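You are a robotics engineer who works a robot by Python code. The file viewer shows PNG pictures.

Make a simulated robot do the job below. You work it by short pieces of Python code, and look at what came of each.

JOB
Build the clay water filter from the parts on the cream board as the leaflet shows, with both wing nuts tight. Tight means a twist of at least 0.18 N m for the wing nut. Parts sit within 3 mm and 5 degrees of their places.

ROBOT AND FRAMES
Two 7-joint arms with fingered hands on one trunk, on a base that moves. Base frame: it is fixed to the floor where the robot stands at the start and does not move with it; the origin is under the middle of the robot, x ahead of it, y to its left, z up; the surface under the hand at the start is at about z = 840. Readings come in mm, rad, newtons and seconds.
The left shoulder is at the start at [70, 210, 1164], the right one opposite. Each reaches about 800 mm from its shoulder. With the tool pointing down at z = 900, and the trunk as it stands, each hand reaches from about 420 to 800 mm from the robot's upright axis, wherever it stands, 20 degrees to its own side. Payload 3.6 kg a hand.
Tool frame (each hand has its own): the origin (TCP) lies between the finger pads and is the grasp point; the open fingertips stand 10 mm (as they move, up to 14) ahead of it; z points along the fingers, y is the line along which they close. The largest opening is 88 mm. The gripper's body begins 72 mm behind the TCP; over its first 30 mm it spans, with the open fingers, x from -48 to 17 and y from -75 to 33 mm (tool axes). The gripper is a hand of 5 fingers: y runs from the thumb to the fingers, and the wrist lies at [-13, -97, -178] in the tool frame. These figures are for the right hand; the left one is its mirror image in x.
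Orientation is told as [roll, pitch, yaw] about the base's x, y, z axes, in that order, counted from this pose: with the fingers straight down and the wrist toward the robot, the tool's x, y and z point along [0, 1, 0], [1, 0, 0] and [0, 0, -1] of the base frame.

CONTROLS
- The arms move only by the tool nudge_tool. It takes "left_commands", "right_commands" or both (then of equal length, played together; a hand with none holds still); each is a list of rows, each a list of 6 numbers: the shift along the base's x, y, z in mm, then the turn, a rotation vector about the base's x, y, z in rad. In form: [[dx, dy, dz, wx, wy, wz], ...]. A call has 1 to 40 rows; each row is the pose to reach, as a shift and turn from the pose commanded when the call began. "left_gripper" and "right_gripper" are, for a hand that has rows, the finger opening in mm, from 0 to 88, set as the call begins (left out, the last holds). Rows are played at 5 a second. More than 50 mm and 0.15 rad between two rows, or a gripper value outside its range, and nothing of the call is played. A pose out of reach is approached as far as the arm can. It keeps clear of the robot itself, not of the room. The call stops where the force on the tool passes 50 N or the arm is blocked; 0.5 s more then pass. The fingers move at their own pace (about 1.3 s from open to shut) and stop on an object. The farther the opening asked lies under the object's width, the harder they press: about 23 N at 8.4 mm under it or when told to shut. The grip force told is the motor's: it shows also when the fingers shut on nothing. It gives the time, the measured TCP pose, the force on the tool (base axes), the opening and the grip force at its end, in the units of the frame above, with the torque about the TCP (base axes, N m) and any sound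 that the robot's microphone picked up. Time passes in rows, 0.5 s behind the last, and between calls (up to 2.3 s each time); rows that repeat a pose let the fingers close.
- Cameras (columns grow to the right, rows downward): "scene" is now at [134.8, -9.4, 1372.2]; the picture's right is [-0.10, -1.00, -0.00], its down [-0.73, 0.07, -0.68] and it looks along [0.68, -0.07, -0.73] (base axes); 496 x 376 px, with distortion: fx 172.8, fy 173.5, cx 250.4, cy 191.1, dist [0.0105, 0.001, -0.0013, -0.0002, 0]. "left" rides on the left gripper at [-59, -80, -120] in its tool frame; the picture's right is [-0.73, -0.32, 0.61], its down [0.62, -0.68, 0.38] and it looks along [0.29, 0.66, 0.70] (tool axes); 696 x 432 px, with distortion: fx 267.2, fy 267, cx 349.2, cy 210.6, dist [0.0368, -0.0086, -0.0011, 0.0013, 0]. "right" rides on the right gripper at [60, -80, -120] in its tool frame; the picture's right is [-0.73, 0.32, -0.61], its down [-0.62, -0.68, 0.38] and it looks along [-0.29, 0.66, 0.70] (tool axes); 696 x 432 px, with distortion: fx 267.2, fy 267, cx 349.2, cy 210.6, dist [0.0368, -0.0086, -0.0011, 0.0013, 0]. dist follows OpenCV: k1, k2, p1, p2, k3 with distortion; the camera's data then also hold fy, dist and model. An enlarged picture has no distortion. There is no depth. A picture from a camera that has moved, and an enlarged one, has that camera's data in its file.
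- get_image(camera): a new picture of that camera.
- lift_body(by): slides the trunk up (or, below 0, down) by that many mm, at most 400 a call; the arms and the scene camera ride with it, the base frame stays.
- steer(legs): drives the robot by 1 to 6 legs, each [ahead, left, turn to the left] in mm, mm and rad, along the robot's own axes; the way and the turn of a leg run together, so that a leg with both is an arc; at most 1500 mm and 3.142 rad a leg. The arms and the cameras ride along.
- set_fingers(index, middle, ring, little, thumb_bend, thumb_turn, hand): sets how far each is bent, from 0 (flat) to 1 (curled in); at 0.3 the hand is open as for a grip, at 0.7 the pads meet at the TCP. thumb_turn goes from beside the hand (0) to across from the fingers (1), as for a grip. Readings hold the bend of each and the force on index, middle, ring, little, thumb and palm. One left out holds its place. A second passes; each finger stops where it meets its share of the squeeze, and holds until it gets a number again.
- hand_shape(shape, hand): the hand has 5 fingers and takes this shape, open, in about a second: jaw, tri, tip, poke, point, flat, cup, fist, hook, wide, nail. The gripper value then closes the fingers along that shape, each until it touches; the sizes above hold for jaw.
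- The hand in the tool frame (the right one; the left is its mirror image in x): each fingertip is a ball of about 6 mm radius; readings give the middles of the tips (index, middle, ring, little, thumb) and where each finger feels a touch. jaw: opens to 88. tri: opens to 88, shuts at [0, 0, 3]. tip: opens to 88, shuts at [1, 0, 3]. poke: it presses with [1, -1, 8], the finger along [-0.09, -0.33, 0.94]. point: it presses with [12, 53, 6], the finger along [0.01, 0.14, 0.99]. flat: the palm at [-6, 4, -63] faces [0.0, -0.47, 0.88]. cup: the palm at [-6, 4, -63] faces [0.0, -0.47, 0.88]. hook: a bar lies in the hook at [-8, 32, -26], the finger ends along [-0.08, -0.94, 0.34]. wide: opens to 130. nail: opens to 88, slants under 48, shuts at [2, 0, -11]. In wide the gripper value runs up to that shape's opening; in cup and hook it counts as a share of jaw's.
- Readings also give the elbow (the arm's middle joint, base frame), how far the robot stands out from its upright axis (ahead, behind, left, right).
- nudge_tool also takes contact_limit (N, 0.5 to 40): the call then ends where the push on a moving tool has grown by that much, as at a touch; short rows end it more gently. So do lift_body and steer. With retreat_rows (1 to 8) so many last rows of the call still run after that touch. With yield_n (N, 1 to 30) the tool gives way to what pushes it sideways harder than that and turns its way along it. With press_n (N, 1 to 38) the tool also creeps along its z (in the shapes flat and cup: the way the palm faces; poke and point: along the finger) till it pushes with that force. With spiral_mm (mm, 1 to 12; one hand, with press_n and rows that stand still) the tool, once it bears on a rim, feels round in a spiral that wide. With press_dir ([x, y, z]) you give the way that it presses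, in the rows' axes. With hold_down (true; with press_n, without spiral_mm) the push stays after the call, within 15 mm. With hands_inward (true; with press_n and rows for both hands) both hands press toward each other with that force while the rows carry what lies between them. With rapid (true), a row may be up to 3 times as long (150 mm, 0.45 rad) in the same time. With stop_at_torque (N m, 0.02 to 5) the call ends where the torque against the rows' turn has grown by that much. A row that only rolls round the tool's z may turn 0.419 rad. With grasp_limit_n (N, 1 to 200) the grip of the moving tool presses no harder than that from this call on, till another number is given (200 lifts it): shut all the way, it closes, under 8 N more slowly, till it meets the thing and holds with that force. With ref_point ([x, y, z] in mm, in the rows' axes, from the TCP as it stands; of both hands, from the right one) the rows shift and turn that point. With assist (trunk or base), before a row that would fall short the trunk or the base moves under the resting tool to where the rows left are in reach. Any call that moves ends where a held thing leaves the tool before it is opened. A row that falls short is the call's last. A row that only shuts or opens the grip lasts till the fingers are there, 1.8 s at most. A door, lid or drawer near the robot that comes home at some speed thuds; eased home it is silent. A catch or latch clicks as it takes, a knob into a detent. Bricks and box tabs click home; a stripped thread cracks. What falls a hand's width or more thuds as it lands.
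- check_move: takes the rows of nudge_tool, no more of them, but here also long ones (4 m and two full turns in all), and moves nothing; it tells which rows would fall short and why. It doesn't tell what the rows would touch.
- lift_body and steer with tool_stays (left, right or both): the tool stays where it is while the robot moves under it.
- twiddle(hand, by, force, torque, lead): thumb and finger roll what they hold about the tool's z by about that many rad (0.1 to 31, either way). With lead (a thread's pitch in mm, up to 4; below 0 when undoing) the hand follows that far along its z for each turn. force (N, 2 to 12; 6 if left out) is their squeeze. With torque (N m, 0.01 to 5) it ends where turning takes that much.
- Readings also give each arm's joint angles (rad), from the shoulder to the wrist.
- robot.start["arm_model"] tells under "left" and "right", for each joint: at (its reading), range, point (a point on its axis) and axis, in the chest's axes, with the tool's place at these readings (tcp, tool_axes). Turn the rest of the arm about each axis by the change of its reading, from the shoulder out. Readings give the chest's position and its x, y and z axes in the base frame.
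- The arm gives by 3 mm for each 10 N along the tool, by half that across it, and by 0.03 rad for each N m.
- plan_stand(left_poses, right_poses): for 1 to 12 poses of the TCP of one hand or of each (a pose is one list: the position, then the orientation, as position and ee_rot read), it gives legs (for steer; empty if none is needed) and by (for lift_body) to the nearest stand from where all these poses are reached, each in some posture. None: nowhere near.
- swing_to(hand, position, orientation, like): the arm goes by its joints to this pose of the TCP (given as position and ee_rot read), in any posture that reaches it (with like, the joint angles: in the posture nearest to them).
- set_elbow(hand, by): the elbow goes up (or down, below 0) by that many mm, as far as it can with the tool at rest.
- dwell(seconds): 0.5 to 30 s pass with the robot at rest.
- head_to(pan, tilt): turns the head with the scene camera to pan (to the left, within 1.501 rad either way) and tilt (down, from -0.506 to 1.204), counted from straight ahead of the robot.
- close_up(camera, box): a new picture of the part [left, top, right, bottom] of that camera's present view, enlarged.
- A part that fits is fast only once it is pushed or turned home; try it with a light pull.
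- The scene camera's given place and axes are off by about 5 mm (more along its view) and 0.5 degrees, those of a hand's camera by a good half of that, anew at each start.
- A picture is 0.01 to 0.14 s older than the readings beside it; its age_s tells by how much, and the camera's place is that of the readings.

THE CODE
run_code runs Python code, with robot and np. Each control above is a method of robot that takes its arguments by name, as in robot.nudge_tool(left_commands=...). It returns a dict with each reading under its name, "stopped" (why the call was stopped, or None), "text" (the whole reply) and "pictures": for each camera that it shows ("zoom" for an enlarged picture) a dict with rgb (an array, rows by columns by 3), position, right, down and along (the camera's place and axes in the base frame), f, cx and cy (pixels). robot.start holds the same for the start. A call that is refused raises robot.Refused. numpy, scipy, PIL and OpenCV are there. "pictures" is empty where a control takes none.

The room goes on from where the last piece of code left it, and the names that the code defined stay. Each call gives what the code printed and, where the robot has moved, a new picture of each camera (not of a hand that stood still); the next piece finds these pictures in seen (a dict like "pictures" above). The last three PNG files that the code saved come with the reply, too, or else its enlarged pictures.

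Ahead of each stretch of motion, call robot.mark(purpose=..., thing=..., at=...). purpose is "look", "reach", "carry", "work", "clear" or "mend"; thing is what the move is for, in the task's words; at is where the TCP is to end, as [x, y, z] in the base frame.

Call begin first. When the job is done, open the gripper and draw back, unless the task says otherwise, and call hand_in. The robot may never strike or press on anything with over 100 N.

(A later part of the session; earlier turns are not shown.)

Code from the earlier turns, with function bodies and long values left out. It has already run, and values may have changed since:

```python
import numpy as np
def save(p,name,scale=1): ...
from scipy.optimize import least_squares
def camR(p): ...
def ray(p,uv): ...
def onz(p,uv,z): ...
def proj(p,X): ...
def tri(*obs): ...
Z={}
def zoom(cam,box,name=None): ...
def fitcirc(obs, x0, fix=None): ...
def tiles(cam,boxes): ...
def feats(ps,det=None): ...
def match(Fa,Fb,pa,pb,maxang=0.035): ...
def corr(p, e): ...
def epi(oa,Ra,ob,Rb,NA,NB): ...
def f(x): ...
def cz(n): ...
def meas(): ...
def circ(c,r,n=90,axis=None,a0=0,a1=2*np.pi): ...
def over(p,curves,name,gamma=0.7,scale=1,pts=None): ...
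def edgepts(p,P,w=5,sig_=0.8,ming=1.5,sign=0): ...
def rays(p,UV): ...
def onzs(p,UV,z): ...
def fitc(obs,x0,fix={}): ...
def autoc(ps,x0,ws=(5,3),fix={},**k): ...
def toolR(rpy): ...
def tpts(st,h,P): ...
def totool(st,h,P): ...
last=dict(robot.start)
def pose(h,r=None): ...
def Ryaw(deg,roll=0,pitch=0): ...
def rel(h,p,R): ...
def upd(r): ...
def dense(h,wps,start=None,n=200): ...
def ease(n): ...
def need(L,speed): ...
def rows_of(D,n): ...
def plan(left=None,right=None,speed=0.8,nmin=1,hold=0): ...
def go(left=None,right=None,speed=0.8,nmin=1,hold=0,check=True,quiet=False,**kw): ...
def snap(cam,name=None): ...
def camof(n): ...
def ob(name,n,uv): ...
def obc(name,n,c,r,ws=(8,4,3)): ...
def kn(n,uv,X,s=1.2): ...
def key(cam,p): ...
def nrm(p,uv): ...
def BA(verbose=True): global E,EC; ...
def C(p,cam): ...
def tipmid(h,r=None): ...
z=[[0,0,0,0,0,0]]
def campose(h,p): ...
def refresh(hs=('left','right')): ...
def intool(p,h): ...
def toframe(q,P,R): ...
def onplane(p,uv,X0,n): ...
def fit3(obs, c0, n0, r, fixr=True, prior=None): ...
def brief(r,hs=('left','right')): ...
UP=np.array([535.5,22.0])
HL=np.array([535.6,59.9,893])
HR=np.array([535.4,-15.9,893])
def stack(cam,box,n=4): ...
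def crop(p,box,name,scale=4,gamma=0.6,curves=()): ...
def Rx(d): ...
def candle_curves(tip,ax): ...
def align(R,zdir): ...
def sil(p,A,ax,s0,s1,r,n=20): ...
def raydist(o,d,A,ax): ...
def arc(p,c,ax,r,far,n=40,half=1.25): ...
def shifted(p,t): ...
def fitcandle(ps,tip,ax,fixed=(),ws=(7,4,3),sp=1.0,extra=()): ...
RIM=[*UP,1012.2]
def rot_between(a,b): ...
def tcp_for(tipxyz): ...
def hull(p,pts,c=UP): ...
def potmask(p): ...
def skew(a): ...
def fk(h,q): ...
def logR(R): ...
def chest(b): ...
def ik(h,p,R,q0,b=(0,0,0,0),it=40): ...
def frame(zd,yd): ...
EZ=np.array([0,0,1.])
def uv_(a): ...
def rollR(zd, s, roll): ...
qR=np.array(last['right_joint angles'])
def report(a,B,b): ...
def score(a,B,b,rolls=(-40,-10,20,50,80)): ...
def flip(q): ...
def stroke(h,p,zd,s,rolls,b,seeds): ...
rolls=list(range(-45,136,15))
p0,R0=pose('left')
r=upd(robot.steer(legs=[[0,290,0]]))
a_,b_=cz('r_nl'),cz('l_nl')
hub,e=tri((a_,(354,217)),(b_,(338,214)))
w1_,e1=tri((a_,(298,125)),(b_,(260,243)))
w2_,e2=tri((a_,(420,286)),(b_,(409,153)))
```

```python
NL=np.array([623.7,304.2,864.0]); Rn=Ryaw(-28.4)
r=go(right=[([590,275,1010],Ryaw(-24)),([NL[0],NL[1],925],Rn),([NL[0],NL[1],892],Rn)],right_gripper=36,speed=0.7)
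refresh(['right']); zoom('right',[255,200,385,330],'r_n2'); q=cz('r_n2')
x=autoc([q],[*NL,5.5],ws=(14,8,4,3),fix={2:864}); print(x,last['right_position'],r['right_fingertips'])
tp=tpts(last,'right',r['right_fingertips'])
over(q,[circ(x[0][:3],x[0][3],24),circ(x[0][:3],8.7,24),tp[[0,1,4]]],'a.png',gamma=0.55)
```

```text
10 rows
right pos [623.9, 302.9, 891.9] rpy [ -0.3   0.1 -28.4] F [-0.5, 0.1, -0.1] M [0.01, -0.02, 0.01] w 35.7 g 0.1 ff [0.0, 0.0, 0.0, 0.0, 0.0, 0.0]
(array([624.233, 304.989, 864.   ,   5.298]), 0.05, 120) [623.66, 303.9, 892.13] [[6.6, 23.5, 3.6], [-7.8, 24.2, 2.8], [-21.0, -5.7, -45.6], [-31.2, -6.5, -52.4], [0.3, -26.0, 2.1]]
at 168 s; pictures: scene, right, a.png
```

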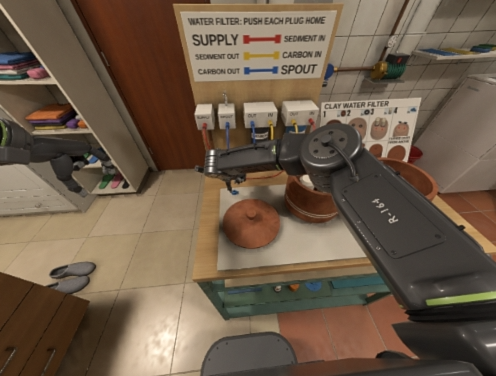

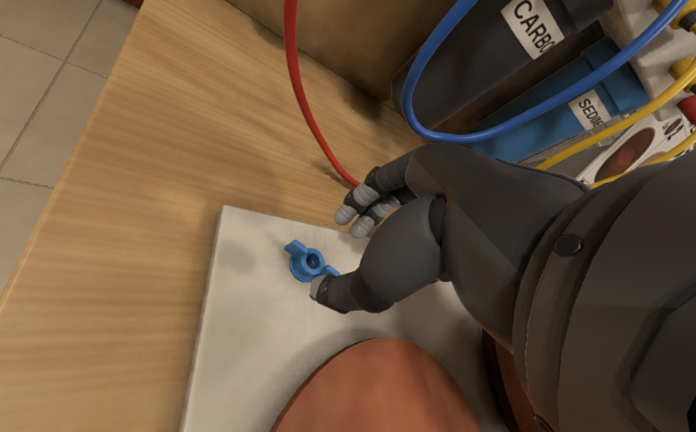

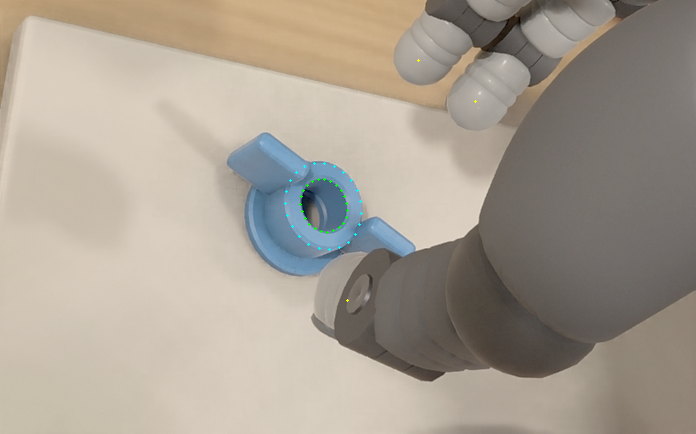

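```python
d=[1.3,0.9]
rows=[[*d,-k,0,0,0] for k in (10,20,25,28,30,31.5,33,34.5)]
r=upd(robot.nudge_tool(right_commands=rows,contact_limit=2.5)); brief(r,['right'])
r=upd(robot.nudge_tool(right_commands=[[0,0,1.0,0,0,0]]*5,right_gripper=0,grasp_limit_n=18)); brief(r,['right']); print(r['right_fingertips'])
zoom('right',[295,195,411,300],'r_n3'); over(cz('r_n3'),[],'a.png',gamma=0.5)
```

```text
STOPPED: stopped in row 8 (right hand): the force on the tool changed by as much as was asked; the commanded pose now lies on the row's line, as far along as the tool got
right pos [623.8, 304.2, 862.5] rpy [ -0.3  -0.1 -28.4] F [0.4, -0.5, 0.8] M [-0.02, -0.01, -0.04] w 36.1 g 0.0 ff [0.0, 0.1, 0.0, 0.0, 0.0, 0.0]
right pos [624.2, 305.6, 862.4] rpy [ -0.3  -0.1 -28.4] F [-0.3, -0.2, 2.9] M [-0.02, -0.01, -0.01] w 10.4 g 13.5 ff [3.3, 6.2, 0.0, 0.0, 10.2, 0.0]
  | right_touch: [[4.9, 5.9, 2.6], [-4.1, 9.7, 9.0], -, -, [-0.2, -8.9, 3.2]]
[[6.2, 8.5, 3.5], [-8.1, 11.0, 3.9], [-20.9, -5.4, -49.4], [-30.5, -7.3, -53.8], [1.7, -13.8, 2.2]]
at 173 s; pictures: scene, right, a.png
```

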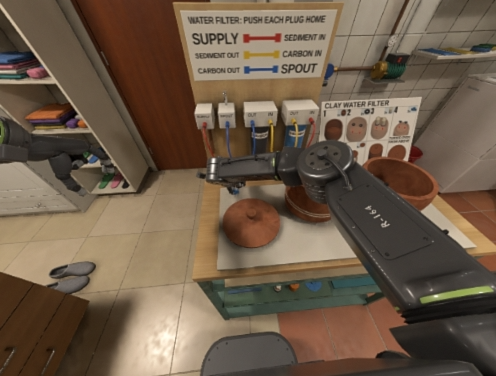

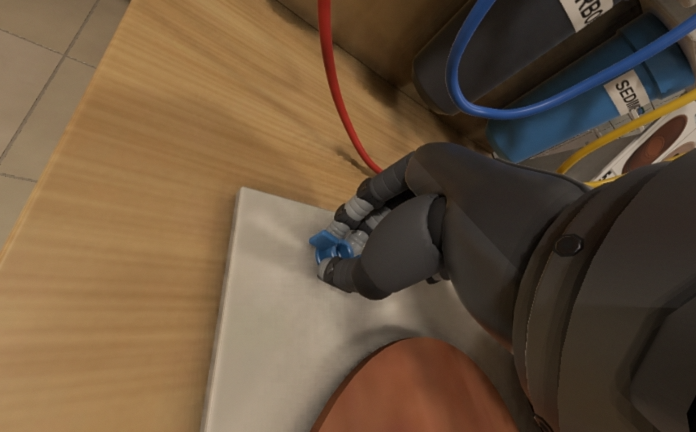

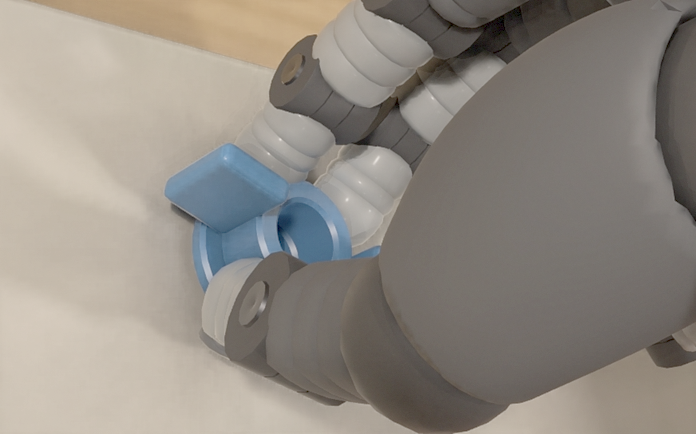

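```python
robot.mark(purpose='carry',thing='wing nut',at=[560,200,1100])
r=upd(robot.nudge_tool(right_commands=[[0,0,k,0,0,0] for k in (3,8,16,26,38,50)])); brief(r,['right']); print(r['right_fingertips'])
zoom('right',[295,195,411,300],'r_n4'); over(cz('r_n4'),[],'a.png',gamma=0.5)
zoom('left',[445,40,561,112],'l_n4'); over(cz('l_n4'),[],'b.png',gamma=0.5)
```

```text
right pos [624.6, 304.6, 912.9] rpy [ -0.3  -0.1 -28.4] F [0.5, -0.1, -0.7] M [0.02, -0.01, 0.0] w 9.6 g 12.6 ff [4.3, 8.0, 0.1, 0.1, 11.3, 0.1]
  | right_touch: [[4.7, 5.3, 2.6], [-5.3, 8.4, 5.8], -, -, [-0.9, -9.1, 2.8]]
[[7.3, 7.9, 4.0], [-6.4, 10.8, 2.2], [-20.0, -4.4, -54.9], [-31.0, -5.4, -59.3], [0.4, -13.3, 1.3]]
at 174 s; pictures: scene, right, a.png, b.png
```

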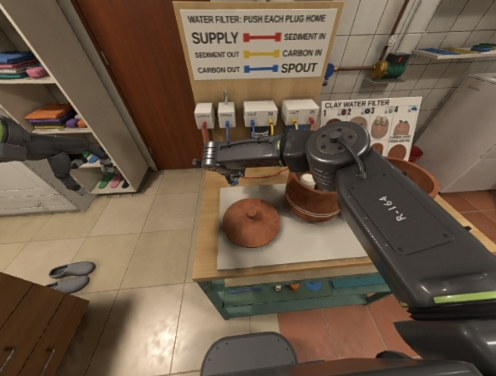

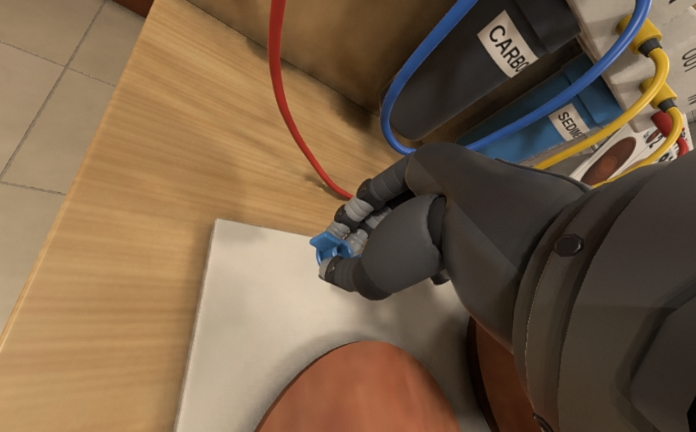

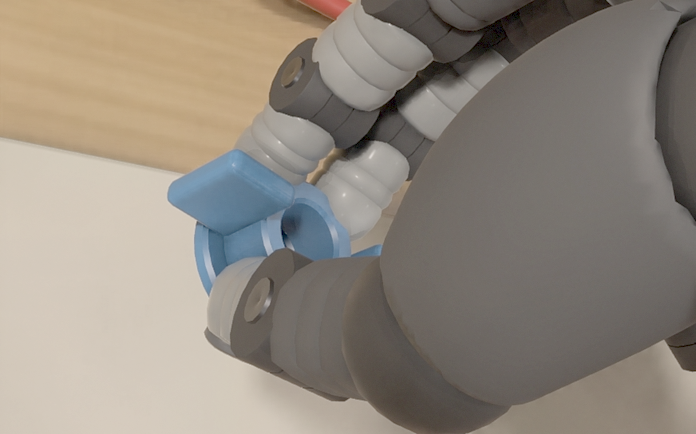

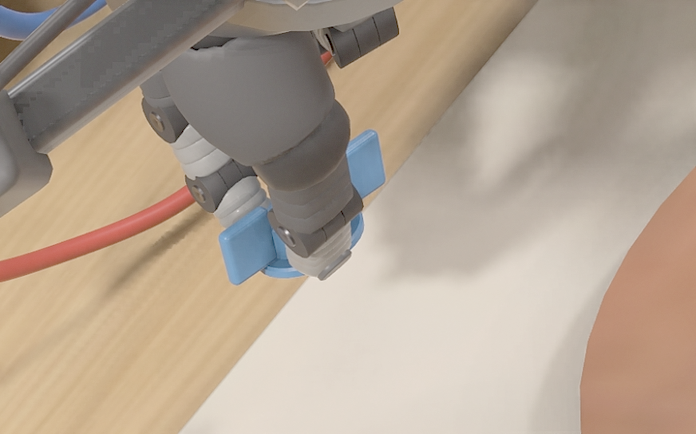

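```python
ZB=851.3
PROF=np.array([(80,0),(95,22),(99.5,50),(99.5,135),(95.9,161)])
GR=np.array([-91.3,139.])
def potaxes(a,th):
    u,s=uv_(a); t=np.radians(th); return np.cos(t)*u-np.sin(t)*EZ, np.cos(t)*EZ+np.sin(t)*u   # rad, axis
def gheight(th):
    t=np.radians(th); return ((PROF[:,0]-GR[0])*np.sin(t)+(GR[1]-PROF[:,1])*np.cos(t)).max()
def gR(a,th):
    rad,ax_=potaxes(a,th); return frame(-ax_,rad)
def galong(th): # grip's advance along u from the shoulder's contact, no slip
    t=np.radians(th)
    if th<=81: return -((95-GR[0])*np.cos(t)-(GR[1]-22)*np.sin(t))
    return 28.4-((99.5-GR[0])*np.cos(t)-(GR[1]-50)*np.sin(t))
A_=20; u,s=uv_(A_); Bp=np.array([385,-1,0.]); Ps=Bp+21.6*u
path=[([444,22,990],gR(90,0))]+[([444-th*0.2,22+th*0.45,ZB+gheight(th)],gR(90,th)) for th in (15,30,45)]+[([430,52,ZB+gheight(57)+12],gR(80,57)),([410,45,ZB+gheight(57)+12],gR(50,57))]
path+=[(Ps+galong(th)*u+[0,0,ZB+gheight(th)],gR(A_,th)) for th in (57,68,80,90)]
for b in ((-100,0,0,0),(-100,0,0,60),(-100,0,0,110),(-80,0,-15,60),(-100,40,-10,60)):
    q=np.array(last['left_joint angles']); out=[]
    for p,R in path:
        q,e,mg,j,P=ik('left',p,R,q,b); out.append(f'{mg:.2f}j{j+1}'+('!' if e>3 else ''))
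    print(b,' '.join(out),q.round(1),P[3].round())
    for side in (-1,1):
        p=Bp+[0,0,950.8]+side*38*s+10*u
        for ms,qs in stroke('right',p,u,s,rolls,b,[qR,flip(qR)]): print('     ',side,' '.join(f'{m:.2f}j{j+1}' for m,j in ms))
```

```text
(-100, 0, 0, 0) 0.40j6 0.37j6 0.22j6 -0.04j6 -0.28j6 -0.00j6 0.27j6 0.23j6 0.15j6 0.04j6 [ 1.7  0.8 -1.9  1.2  2.7 -1.4  1.5] [ 211.  403. 1186.]
      -1 0.65j4 0.55j4 0.45j4 0.37j4 0.21j5 0.01j5 -0.16j5 -0.19j5 -0.03j5 0.09j3 0.28j3 0.42j7 0.35j7
      -1 0.43j7 0.44j7 0.45j4 0.33j2 0.19j5 0.09j5 0.10j5 0.24j6 0.30j6 0.37j4 0.42j6 0.44j6 0.43j6
      1 0.81j6 0.75j4 0.65j4 0.43j5 0.20j5 0.02j5 -0.07j5 0.02j5 0.11j3 0.29j3 0.48j5 0.42j5 0.37j5
      1 0.53j7 0.46j7 0.42j7 0.39j2 0.30j5 0.22j5 0.28j5 0.32j6 0.35j6 0.38j6 0.39j6 0.38j6 0.35j6
(-100, 0, 0, 60) 0.39j6 0.40j6 0.29j6 0.06j6 -0.15j6 0.10j6 0.35j6 0.32j6 0.22j6 0.09j6 [ 1.6  0.7 -1.9  1.2  2.6 -1.3  1.4] [ 216.  398. 1214.]
      -1 0.69j6 0.75j4 0.64j4 0.55j4 0.37j5 0.16j5 -0.02j5 -0.10j5 0.01j5 0.14j3 0.33j3 0.47j5 0.41j5
      -1 0.45j7 0.45j7 0.41j7 0.45j2 0.32j2 0.21j5 0.16j5 0.25j5 0.32j6 0.36j6 0.40j6 0.42j6 0.41j6
      1 0.40j2 0.46j2 0.56j5 0.49j5 0.32j5 0.14j5 0.02j5 0.05j5 0.19j3 0.35j3 0.49j5 0.44j5 0.40j5
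      1 -10.74j7 -7.13j7 -2.16j7 0.44j7 0.38j2 0.32j5 0.31j5 0.37j6 0.35j6 0.37j6 0.38j6 0.37j6 0.34j6
(-100, 0, 0, 110) 0.38j6 0.41j6 0.33j6 0.12j6 -0.07j6 0.17j6 0.41j6 0.38j6 0.27j6 0.11j6 [ 1.4  0.7 -1.8  1.1  2.6 -1.3  1.3] [ 220.  389. 1236.]
      -1 0.36j2 0.38j2 0.45j2 0.52j5 0.41j5 0.25j5 0.07j5 -0.03j5 0.03j5 0.23j3 0.41j3 0.48j5 0.43j5
      -1 -12.62j7 -9.48j7 -5.61j7 -0.19j7 0.37j2 0.33j2 0.25j5 0.28j5 0.35j6 0.36j6 0.39j6 0.40j6 0.39j6
      1 0.36j2 0.39j2 0.47j2 0.54j5 0.43j5 0.26j5 0.12j5 0.12j5 0.30j3 0.45j3 0.49j5 0.45j5 0.42j5
      1 -12.83j7 -9.28j7 -5.03j7 -0.14j7 0.46j2 0.40j2 0.38j5 0.43j5 0.37j6 0.37j6 0.37j6 0.36j6 0.32j6
(-80, 0, -15, 60) 0.25j6 0.31j6 0.26j6 0.13j6 0.01j6 0.16j6 0.33j6 0.33j6 0.29j6 0.20j6 [ 1.6  1.3 -1.9  1.6  2.6 -1.2  1.5] [ 232.  430. 1220.]
      -1 0.69j6 0.78j2 0.75j2 0.66j4 0.35j5 0.14j5 0.00j5 0.00j5 0.15j3 0.23j3 0.45j3 0.48j5 0.42j5
      -1 0.48j7 0.47j7 0.41j7 0.44j2 0.32j2 0.20j5 0.17j5 0.27j5 0.33j6 0.37j6 0.40j6 0.41j6 0.39j6
      1 0.33j2 0.39j2 0.51j2 0.48j5 0.32j5 0.15j5 0.09j5 0.21j5 0.27j3 0.47j3 0.50j5 0.46j5 0.42j5
      1 -11.54j7 -7.70j7 -2.58j7 0.43j7 0.35j2 0.32j5 0.33j5 0.41j6 0.37j6 0.38j6 0.38j6 0.36j6 0.31j6
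(-100, 40, -10, 60) 0.33j6 0.36j6 0.28j6 0.11j6 -0.06j6 0.16j6 0.38j6 0.37j6 0.32j6 0.21j6 [ 1.5  1.  -1.8  1.4  2.5 -1.2  1.5] [ 235.  442. 1210.]
      -1 0.42j2 0.49j2 0.58j5 0.51j5 0.33j5 0.16j5 0.04j5 0.06j5 0.16j3 0.26j3 0.50j5 0.46j5 0.41j5
      -1 -10.32j7 -6.88j7 -2.10j7 0.42j7 0.39j2 0.32j5 0.29j5 0.34j6 0.34j6 0.37j6 0.39j6 0.39j6 0.37j6
      1 0.39j2 0.46j2 0.58j5 0.54j5 0.37j5 0.22j5 0.17j5 0.28j3 0.34j3 0.50j5 0.47j5 0.44j5 0.37j6
      1 -10.73j7 -6.95j7 -2.06j7 0.33j7 0.47j2 0.45j2 0.44j5 0.38j6 0.36j6 0.37j6 0.36j6 0.34j6 0.28j6
at 174 s; pictures: none, as the robot has not moved
```

```python
robot.mark(purpose='carry',thing='wing nut',at=[330,-230,1130])
r=upd(robot.lift_body(by=70)); refresh()
u8,s8=uv_(8)
r=go(right=[([590,270,1075],Rx(10)@Ryaw(-22)),([456,143,1130],rollR(u8,s8,0))],speed=0.75)
print(r['right_joint angles'],r['right_elbow'])
w_=np.radians(-12); V=np.array([[np.sin(w_)/w_,-(1-np.cos(w_))/w_],[(1-np.cos(w_))/w_,np.sin(w_)/w_]])
cur=np.array(r['robot x, y, heading']); leg=np.linalg.solve(V,np.array([-85,10])-cur[:2]); print(leg)
robot.mark(purpose='reach',thing='upper pot',at=[444,22,990])
r=upd(robot.steer(legs=[[float(leg[0]),float(leg[1]),float(w_-cur[2])]])); brief(r); print(r['robot x, y, heading'],r['chest position'])
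```

```text
18 rows
right pos [454.6, 141.2, 1132.4] rpy [90.   0.2 -7.8] F [0.3, -1.0, 0.0] M [-0.03, -0.02, -0.02] w 7.1 g 12.5 ff [1.6, 9.7, 0.0, 0.0, 10.4, 0.1]
  | right_touch: [[5.8, 1.0, 3.0], [-7.0, 8.2, 4.1], -, -, [-1.7, -8.4, 2.8]]
[0.108, 1.274, -0.382, 2.283, -0.278, 0.0, 3.023] [103.1, -210.5, 1130.5]
[ -55.583 -288.705]
left pos [405.4, 204.1, 1188.3] rpy [ -0.2   0.  -26.8] F [0.1, -0.6, 0.5] M [0.01, 0.0, -0.01] w 55.8 g 0.2 ff [0.1, 0.0, 0.0, 0.1, 0.1, 0.0]
right pos [328.7, -230.3, 1131.1] rpy [ 90.    0.2 -20. ] F [0.6, -0.1, 0.0] M [0.0, -0.01, -0.02] w 6.8 g 18.0 ff [2.5, 15.5, 0.0, 0.1, 16.7, 0.1]
  | right_touch: [[5.3, 1.1, 2.3], [-7.5, 8.1, 3.9], -, -, [-1.3, -8.1, 2.1]]
[-85.9, 13.2, -0.206] [-83.6, 11.5, 1229.4]
at 183 s; pictures: scene, right, left
```

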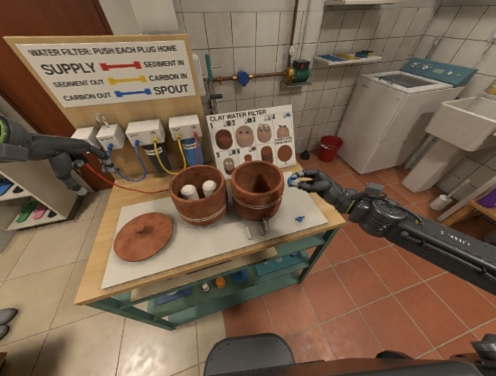

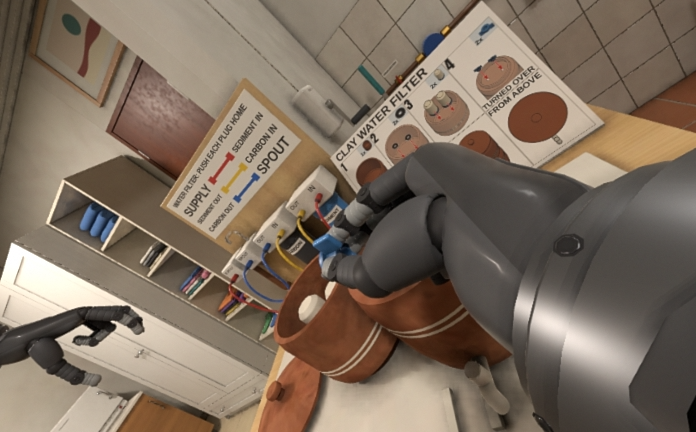

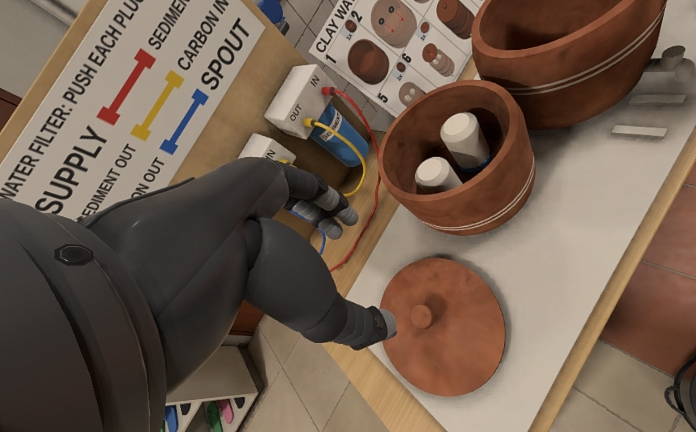

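```python
refresh(); print(last['right_fingertips'],last['right_joint angles'])
zoom('right',[295,195,411,300],'r_n5'); over(cz('r_n5'),[],'a.png',gamma=0.5)
zoom('scene',[265,150,348,212],'s_n5'); crop(cz('s_n5'),[110,100,330,270],'b.png',scale=3.5,gamma=0.6)
print(proj(C(robot.get_image(camera='left')['pictures']['left'],'left'),[last['right_position']]))
```

```text
[[5.3, 3.7, 1.6], [-7.8, 9.5, 3.0], [-20.0, -4.4, -54.9], [-31.0, -5.4, -59.3], [-0.9, -11.3, 1.8]] [0.112, 1.274, -0.386, 2.281, -0.276, 0.0, 3.023]
[[ 771.16  -199.922]]
at 183 s; pictures: a.png, b.png
```

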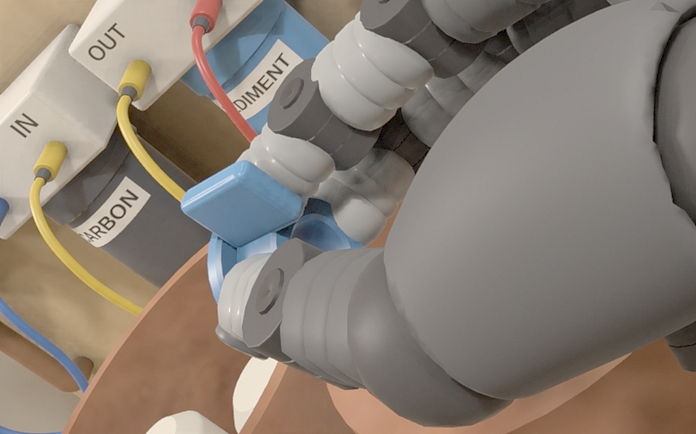

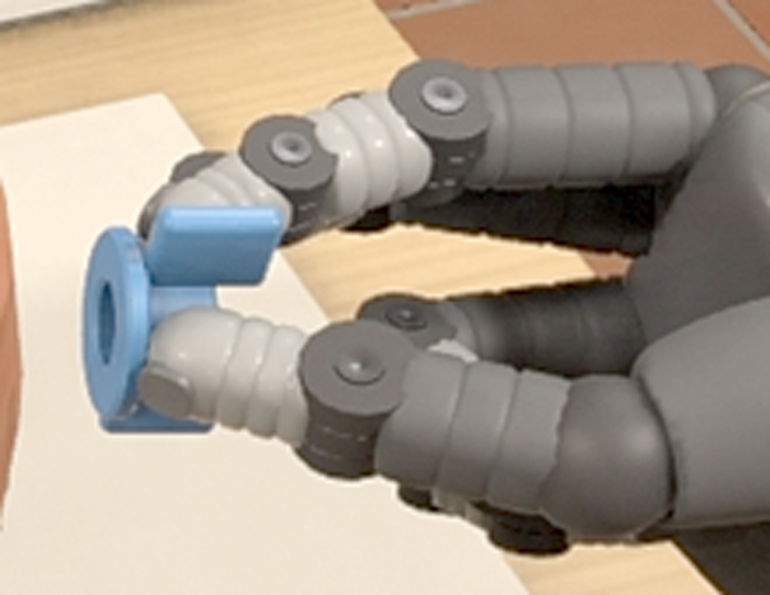

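```python
zoom('left',[360,70,550,245],'l_p1'); zoom('scene',[160,155,243,232],'s_p1')
print(autoc([cz('l_p1')],[*RIM,86.9],ws=(10,5,3),fix={2:1012.2}),autoc([cz('s_p1')],[*RIM,86.9],ws=(8,5,3),fix={2:1012.2}))
GR=np.array([-94.5,138.])
G0=np.array([UP[0]-94.5,UP[1],989.3])
print(robot.check_move(left_commands=[rel('left',G0+[0,0,50],Ryaw(0)),rel('left',G0,Ryaw(0))]+[rel('left',p,R) for p,R in path[1:]])['text'])
r=go(left=[([435,60,1090],Ryaw(-6)),(G0+[0,0,45],Ryaw(0))],left_gripper=36,speed=0.8)
refresh(['left']); zoom('left',[300,60,696,432],'l_p2'); q=cz('l_p2')
x=autoc([q],[*RIM,86.9],ws=(10,5,3),fix={2:1012.2}); print(x,last['left_position'],last['left_joint angles']); over(q,[circ(x[0][:3],x[0][3])],'a.png',gamma=0.55)
```

```text
(array([ 535.798,   22.122, 1012.2  ,   86.877]), 0.01, 120) (array([ 535.266,   21.348, 1012.2  ,   86.747]), 0.01, 120)
every row is in reach
left fingertips at the last pose, as now bent (base frame): [[440.0, 123.0, 1006.0], [425.0, 128.0, 1006.0], [430.0, 180.0, 1046.0], [423.0, 188.0, 1047.0], [432.0, 126.0, 1075.0]]
9 rows
left pos [441.9, 22.0, 1033.4] rpy [0.1 0.1 0. ] F [-0.7, 0.6, 1.0] M [0.0, 0.03, 0.0] w 35.6 g 0.1 ff [0.1, 0.0, 0.0, 0.0, 0.0, 0.0]
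(array([ 536.962,   22.647, 1012.2  ,   87.56 ]), 0.04, 93) [441.53, 22.0, 1035.19] [1.965, 0.621, -2.086, 2.058, 1.049, -1.241, 1.78]
at 186 s; pictures: scene, left, a.png
```

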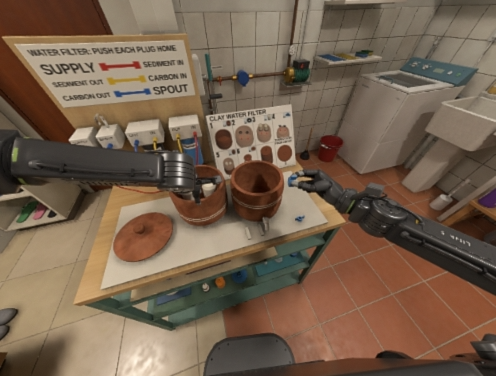

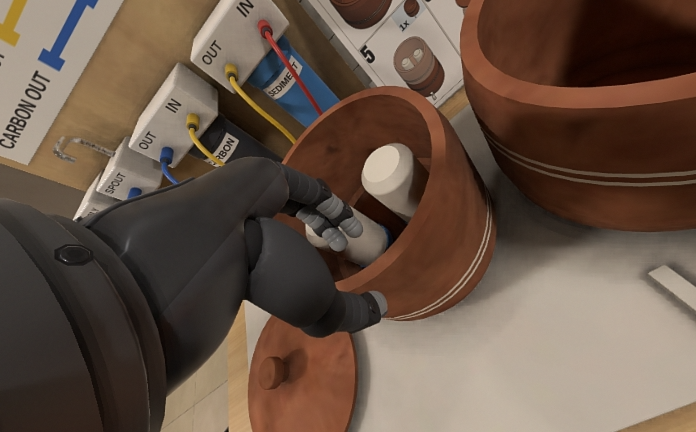

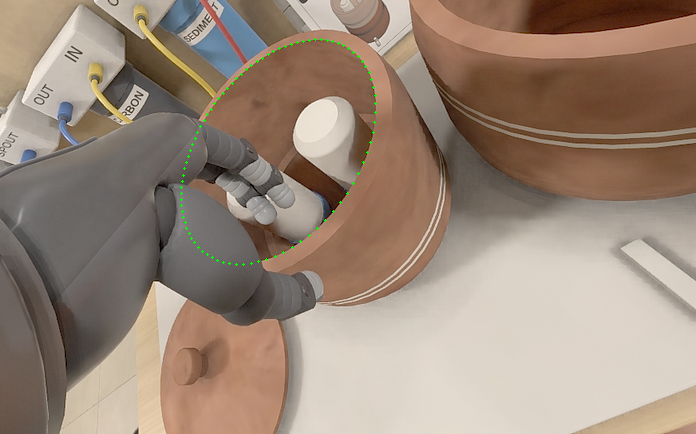

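```python
r=go(left=[(G0+[1.5,0,0.5],Ryaw(0))],speed=0.3,contact_limit=6)
r=upd(robot.nudge_tool(left_commands=z*1,left_gripper=0,grasp_limit_n=200)); brief(r,['left']); print(r['left_fingertips'])
refresh(['left']); G0m=pose('left')[0]; print(G0m)
robot.mark(purpose='carry',thing='upper pot',at=[432,130,1044])
def arcP(th):
    t=np.radians(th); v=np.array([-174.5,138.]); return G0m+np.array([v[0]*np.cos(t)+v[1]*np.sin(t)-v[0],0,-v[0]*np.sin(t)+v[1]*np.cos(t)-v[1]])
r=go(left=[(arcP(4),gR(90,3)),(arcP(8),gR(90,6))],speed=0.2,hold=3); print(r['left_fingertips'])
```

```text
5 rows
left pos [444.1, 21.0, 987.0] rpy [-0.3  0.  -0.1] F [-0.5, 0.1, 0.8] M [-0.02, 0.0, -0.03] w 35.6 g 0.0 ff [0.0, 0.1, 0.9, 0.0, 0.1, 0.0]
  | left_touch: [-, -, [23.2, 5.6, -25.4], -, -]
left pos [444.4, 20.7, 986.7] rpy [-0.2  0.  -0.1] F [1.4, -1.7, -1.0] M [0.01, -0.03, -0.04] w 5.0 g 22.7 ff [12.6, 12.2, 0.0, 0.0, 21.1, 0.0]
  | left_touch: [[-9.0, 2.6, 3.1], [10.3, 3.5, 3.1], -, -, [0.0, -8.0, 2.3]]
[[-7.6, 6.0, 2.4], [9.0, 7.2, 3.4], [21.1, -6.0, -49.6], [29.8, -6.6, -54.8], [0.5, -10.4, 2.2]]
[442.4   22.51 988.57]
9 rows
left pos [463.3, 22.2, 1007.3] rpy [0.1 6.  0.2] F [-3.5, -0.2, -4.8] M [-0.02, -0.04, 0.01] w 3.2 g 22.9 ff [11.8, 9.5, 0.1, 0.1, 21.5, 0.0]
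  | left_touch: [[-9.2, 2.4, 3.2], [9.2, 2.3, 3.0], -, -, [-0.8, -9.1, 2.1]]
[[-8.3, 5.7, 3.1], [7.6, 6.1, 2.8], [21.0, -3.6, -55.1], [31.2, -5.0, -59.4], [0.5, -11.9, 1.9]]
at 193 s; pictures: scene, left
```

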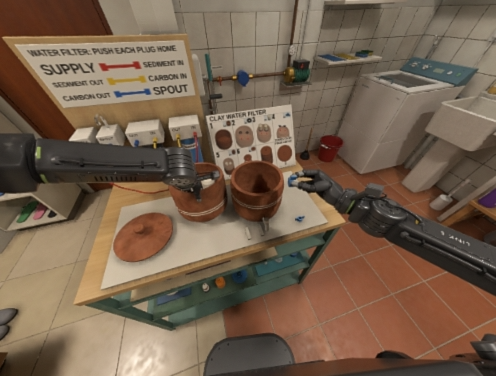

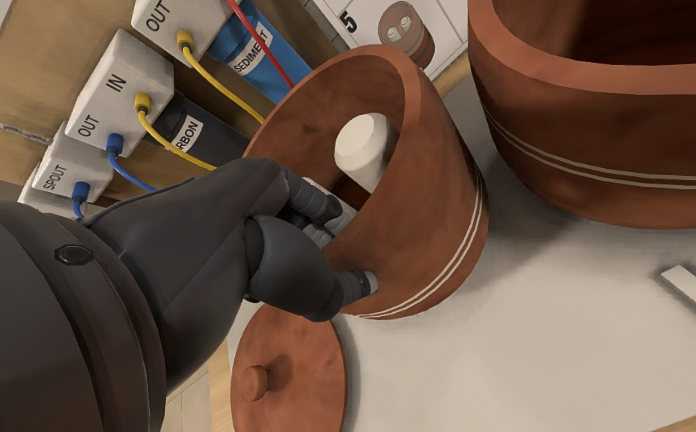

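```python
zoom('left',[240,130,440,340],'l_g1')
def gz(th): return ZB+gheight(th)
r=go(left=[([461,24,gz(17)],gR(90,13)),([455,28,gz(28)],gR(89,22)),([448,32,gz(38)],gR(86,31))],speed=0.22,hold=3); print(r['left_fingertips'],r['left_joint angles'])
zoom('left',[240,130,440,340],'l_g2'); zoom('right',[230,240,450,420],'r_g2')
save(Z['l_g1'],'a.png'); save(Z['l_g2'],'b.png'); over(cz('r_g2'),[],'c.png')
```

```text
19 rows
left pos [449.3, 31.9, 1069.7] rpy [-0.2 31.1  4. ] F [1.3, -0.4, -12.1] M [-0.05, 0.0, 0.0] w 4.1 g 22.5 ff [13.8, 12.8, 0.1, 0.0, 17.4, 0.0]
  | left_touch: [[-6.1, 5.6, 3.3], [7.5, 5.4, 4.4], -, -, [-0.4, -5.3, 1.8]]
[[-6.8, 8.2, 3.9], [7.3, 7.7, 3.3], [21.0, -3.6, -55.1], [31.2, -5.0, -59.4], [0.0, -8.9, 1.3]] [2.021, 0.565, -2.073, 1.613, 1.847, -1.279, 1.211]
at 197 s; pictures: scene, left, a.png, b.png, c.png
```

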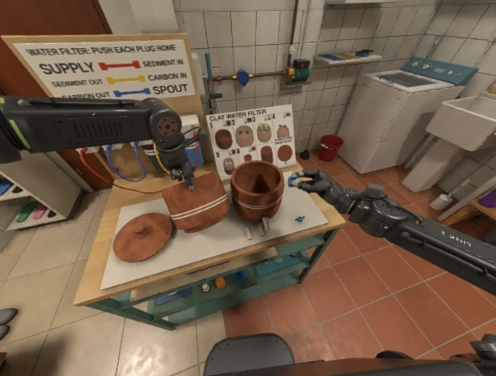

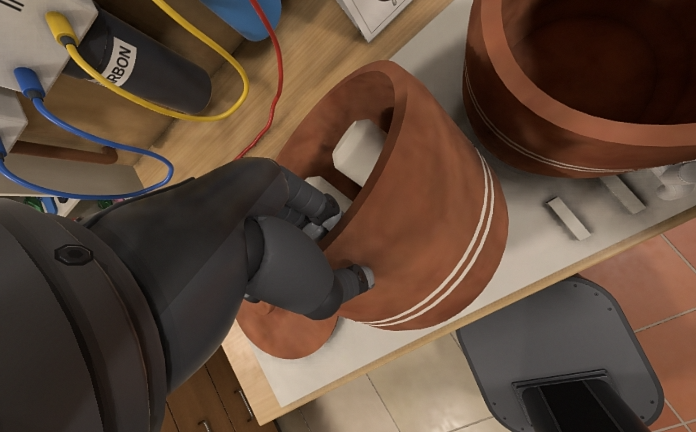

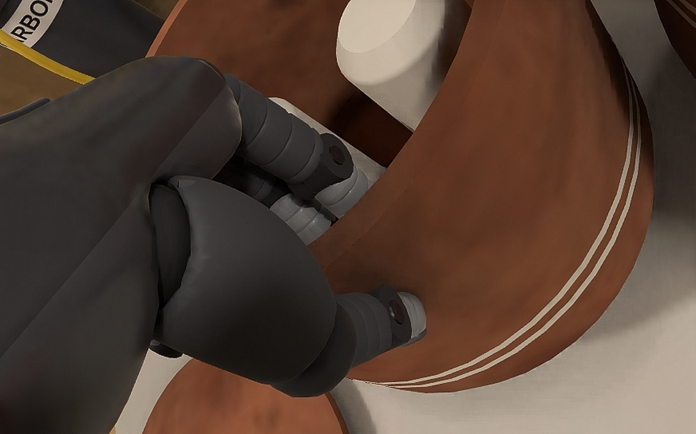

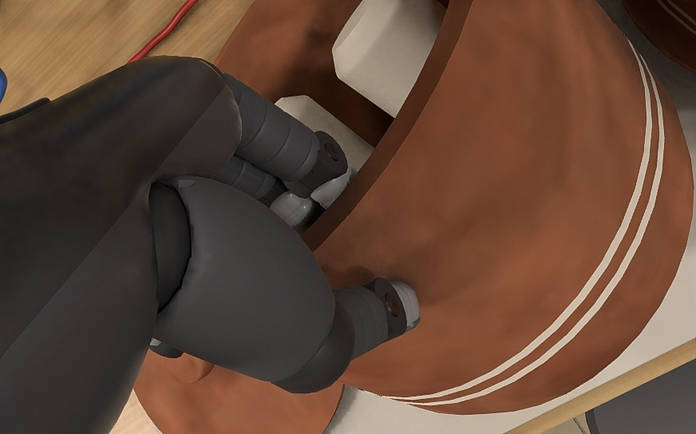

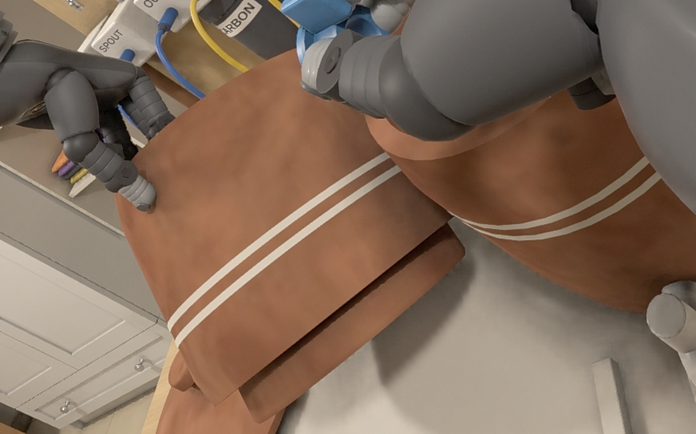

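```python
def potcurves(O,ax_,cs=((95.9,161),(86.9,161),(95,22),(80,0),(99.5,62))): return [circ(O+h*ax_,r_,70,ax_) for r_,h in cs]
refresh(); P,R=pose('left')
rad,ax_=potaxes(88,37); O=P+94.5*rad-138*ax_+rad*2
zoom('scene',[145,160,250,240],'s_g2'); zoom('left',[240,40,540,350],'l_g3')
for n,fn,sc in (('s_g2','a.png',1.6),('l_g3','b.png',1.2),('r_g2','c.png',1.2)): over(cz(n),potcurves(O,ax_),fn,scale=sc)
q=cz('l_h1')
for nm,pts in (('stripe up',[(357,122.5),(400,124.5),(450,120),(550,84),(630,30)]),):
    pass
q=cz('s_up'); o,d=rays(q,[(232,307.5),(232,313.5)]); 
for dd in d:
    a2=dd[:2]@dd[:2]; b2=2*dd[:2]@(o[:2]-UP); c2=(o[:2]-UP)@(o[:2]-UP)-99.5**2; tt=(-b2-np.sqrt(b2*b2-4*a2*c2))/(2*a2); print('stripe h',o[2]+tt*dd[2]-ZB)
```

```text
stripe h 69.11296015389598
stripe h 60.99833424845792
at 197 s; pictures: a.png, b.png, c.png
```

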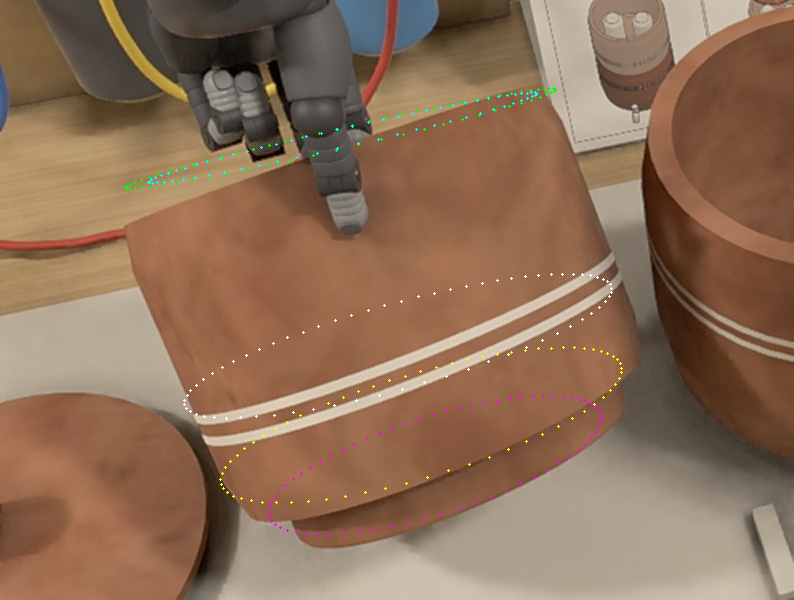

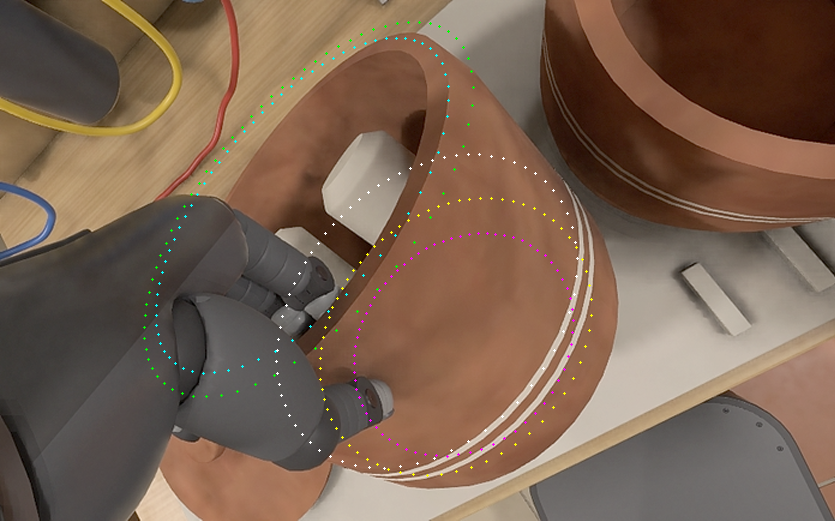

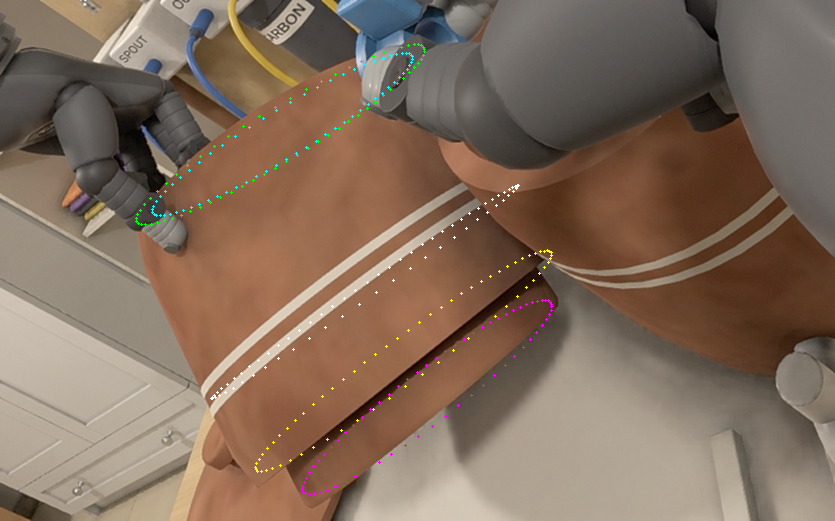

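```python
def cdist(p,pts,c,n,r):
    # least distance between each ray and a 3d circle
    o,d=rays(p,pts); X=circ(c,r,721,n)-o; t=d@X.T; D2=(X*X).sum(1)[None]-t*t; i=D2.argmin(1); out=[]
    tg=np.gradient(X,axis=0)
    for k,j in enumerate(i):
        m=np.cross(d[k],tg[j]); m/=np.linalg.norm(m); out.append(m@X[j])
    return np.array(out)
def fitpot(obs,O,ax_,shape,free=(),extra=None):
    u_=np.cross(ax_,[.3,.9,.31]); u_/=np.linalg.norm(u_); v_=np.cross(ax_,u_)
    def un(x):
        a=ax_+x[3]*u_+x[4]*v_; a=a/np.linalg.norm(a); sh={k:list(v) for k,v in shape.items()}
        for j,(k,i) in enumerate(free): sh[k][i]+=x[5+j]
        return x[:3],a,sh
    def f(x):
        O_,a,sh=un(x); res=[cdist(p,pts,O_+sh[k][1]*a,a,sh[k][0]) for p,k,pts in obs if len(pts)]
        if extra: res.append(extra(O_,a))
        return np.concatenate(res+[x[5:]/6])
    s_=least_squares(f,np.r_[O,0,0,np.zeros(len(free))],loss='soft_l1',f_scale=0.5,diff_step=None,x_scale=np.r_[1,1,1,.01,.01,np.ones(len(free))]); return *un(s_.x),round(float(np.median(abs(s_.fun))),2)
SH={'ri':(86.9,161),'ro':(95.9,161),'s1':(99.5,69.1),'s2':(99.5,61),'sh':(95,22),'fo':(80,0)}
sS,sR,sL=cz('s_g2'),cz('r_g2'),cz('l_g3'); A=lambda l,k:np.array(l)/k
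obs=[(sS,'s1',A([(198,420),(330,389),(480,330),(612,260)],1.6)),(sS,'s2',A([(205,441),(340,405),(490,343),(620,276)],1.6)),(sS,'sh',A([(262,520),(400,494),(520,446),(634,370)],1.6)),(sS,'fo',A([(310,544),(400,535),(520,485),(618,418)],1.6)),(sS,'ro',A([(127,228),(230,184),(450,110),(538,88)],1.6)),
(sR,'s1',A([(204,392),(280,315),(370,245),(460,188)],1.2)),(sR,'s2',A([(213,413),(290,335),(380,264),(477,203)],1.2)),(sR,'sh',A([(262,483),(350,408),(450,333),(540,268)],1.2)),(sR,'fo',A([(312,506),(400,440),(480,375),(553,308)],1.2)),(sR,'ro',A([(150,195),(250,115),(340,66)],1.2)),
(sL,'ri',A([(400,48),(424,70),(426,120),(400,200),(360,265),(320,98)],1.2))]
O1,a1,sh,e=fitpot(obs,O,ax_,SH,free=[('sh',0),('sh',1),('fo',0)]); print(O1,a1,sh,e)
def potinfo(O,a): 
    th=np.degrees(np.arccos(a[2])); aa=np.degrees(np.arctan2(a[0],a[1])); low=min(O[2]+h*a[2]-r_*np.sqrt(1-a[2]**2) for r_,h in PROF); print('tilt',round(th,1),'a',round(aa,1),'low',round(low,1),'O',O)
potinfo(O1,a1); v=P-O1; print('grip h',v@a1,'r',np.linalg.norm(v-(v@a1)*a1),'pot axis in tool',R.T@a1,'O in tool',R.T@(O1-P))
for n,fn,sc in (('s_g2','a.png',1.6),('r_g2','c.png',1.2)): over(cz(n),potcurves(O1,a1,[sh[k] for k in ('ro','sh','fo','s1')]),fn,scale=sc)
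```

```text
[430.44   19.883 907.935] [0.649 0.122 0.751] {'ri': [86.9, 161], 'ro': [95.9, 161], 's1': [99.5, 69.1], 's2': [99.5, 61], 'sh': [np.float64(94.47339125098601), np.float64(19.82055959484289)], 'fo': [np.float64(79.43451434379298), 0]} 0.56
tilt 41.3 a 79.4 low 855.1 O [430.44   19.883 907.935]
grip h 135.0263229301279 r 91.75440535540092 pot axis in tool [ 0.073  0.173 -0.982] O in tool [ -9.299  66.941 148.605]
at 197 s; pictures: a.png, c.png
```

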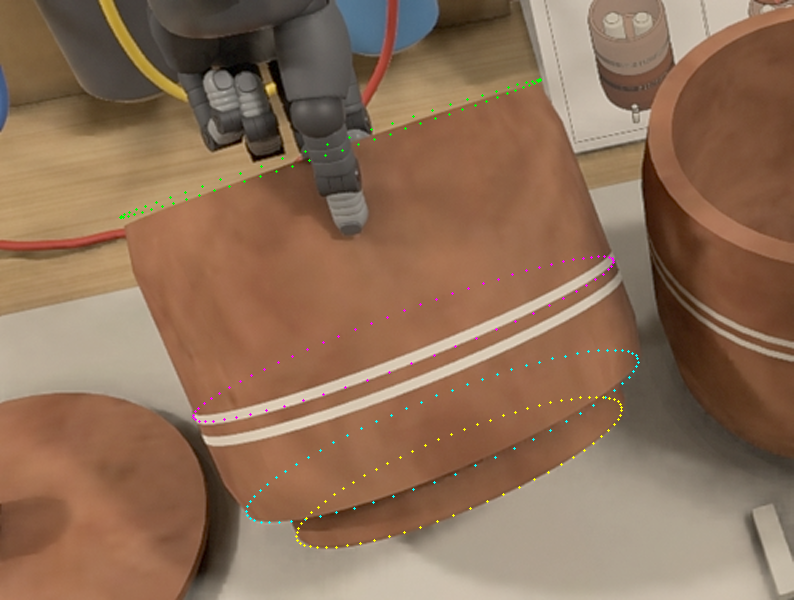

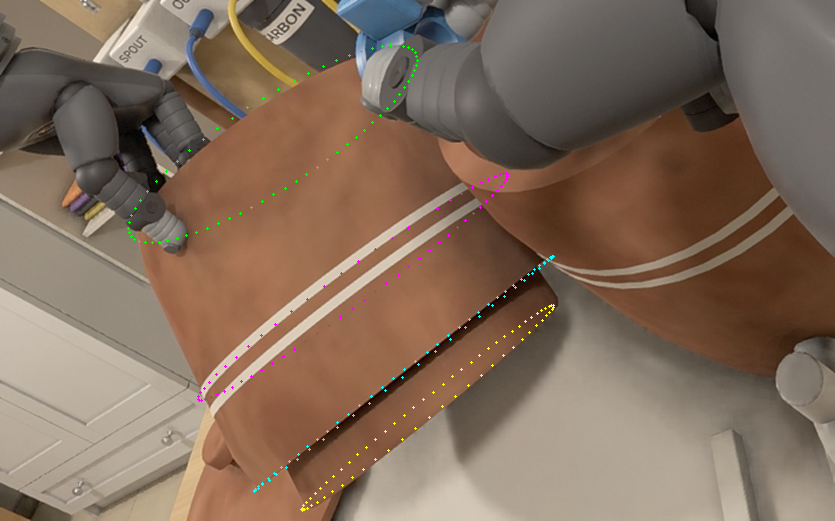

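```python
PROF=np.array([(79.5,0),(94.5,20),(99.5,50),(99.5,135),(95.9,160)]); GR=np.array([-93,136.5])
print(gheight(41.3)+ZB,gheight(50)+ZB,gheight(57)+ZB)
r=go(left=[([436,42,1079],gR(72,40)),([414,42,1081],gR(47,47)),([394,24,1080],gR(22,50))],speed=0.3,hold=3); print(r['left_fingertips'],r['left_joint angles'])
refresh(); P,R=pose('left')
zoom('scene',[140,160,250,255],'s_g3'); zoom('left',[240,40,560,380],'l_g4'); zoom('right',[190,230,450,432],'r_g3')
rad,ax_=potaxes(20,57); O=P+93*rad-136.5*ax_
for n,fn,sc in (('s_g3','a.png',1.6),('l_g4','b.png',1.2),('r_g3','c.png',1.2)): over(cz(n),potcurves(O,ax_,((95.9,159),(94.5,20),(79.5,0))),fn,scale=sc)
```

```text
1067.6978419464908 1071.1831751602363 1072.0011790690176
32 rows
left pos [393.3, 24.2, 1078.8] rpy [-0.1 49.8 68. ] F [0.2, 0.7, -16.5] M [0.05, -0.08, 0.0] w 5.4 g 23.0 ff [14.0, 14.3, 0.0, 0.0, 15.1, 0.0]
  | left_touch: [[-5.5, 8.9, 4.2], [8.2, 8.6, 4.7], -, -, [0.3, -1.3, -0.2]]
[[-6.0, 11.7, 5.1], [8.4, 11.3, 5.2], [21.0, -3.6, -55.1], [31.2, -5.0, -59.4], [-0.4, -3.4, -0.1]] [2.182, 0.737, -2.224, 1.901, 2.112, -1.091, 2.283]
at 203 s; pictures: scene, left, a.png, b.png, c.png
```

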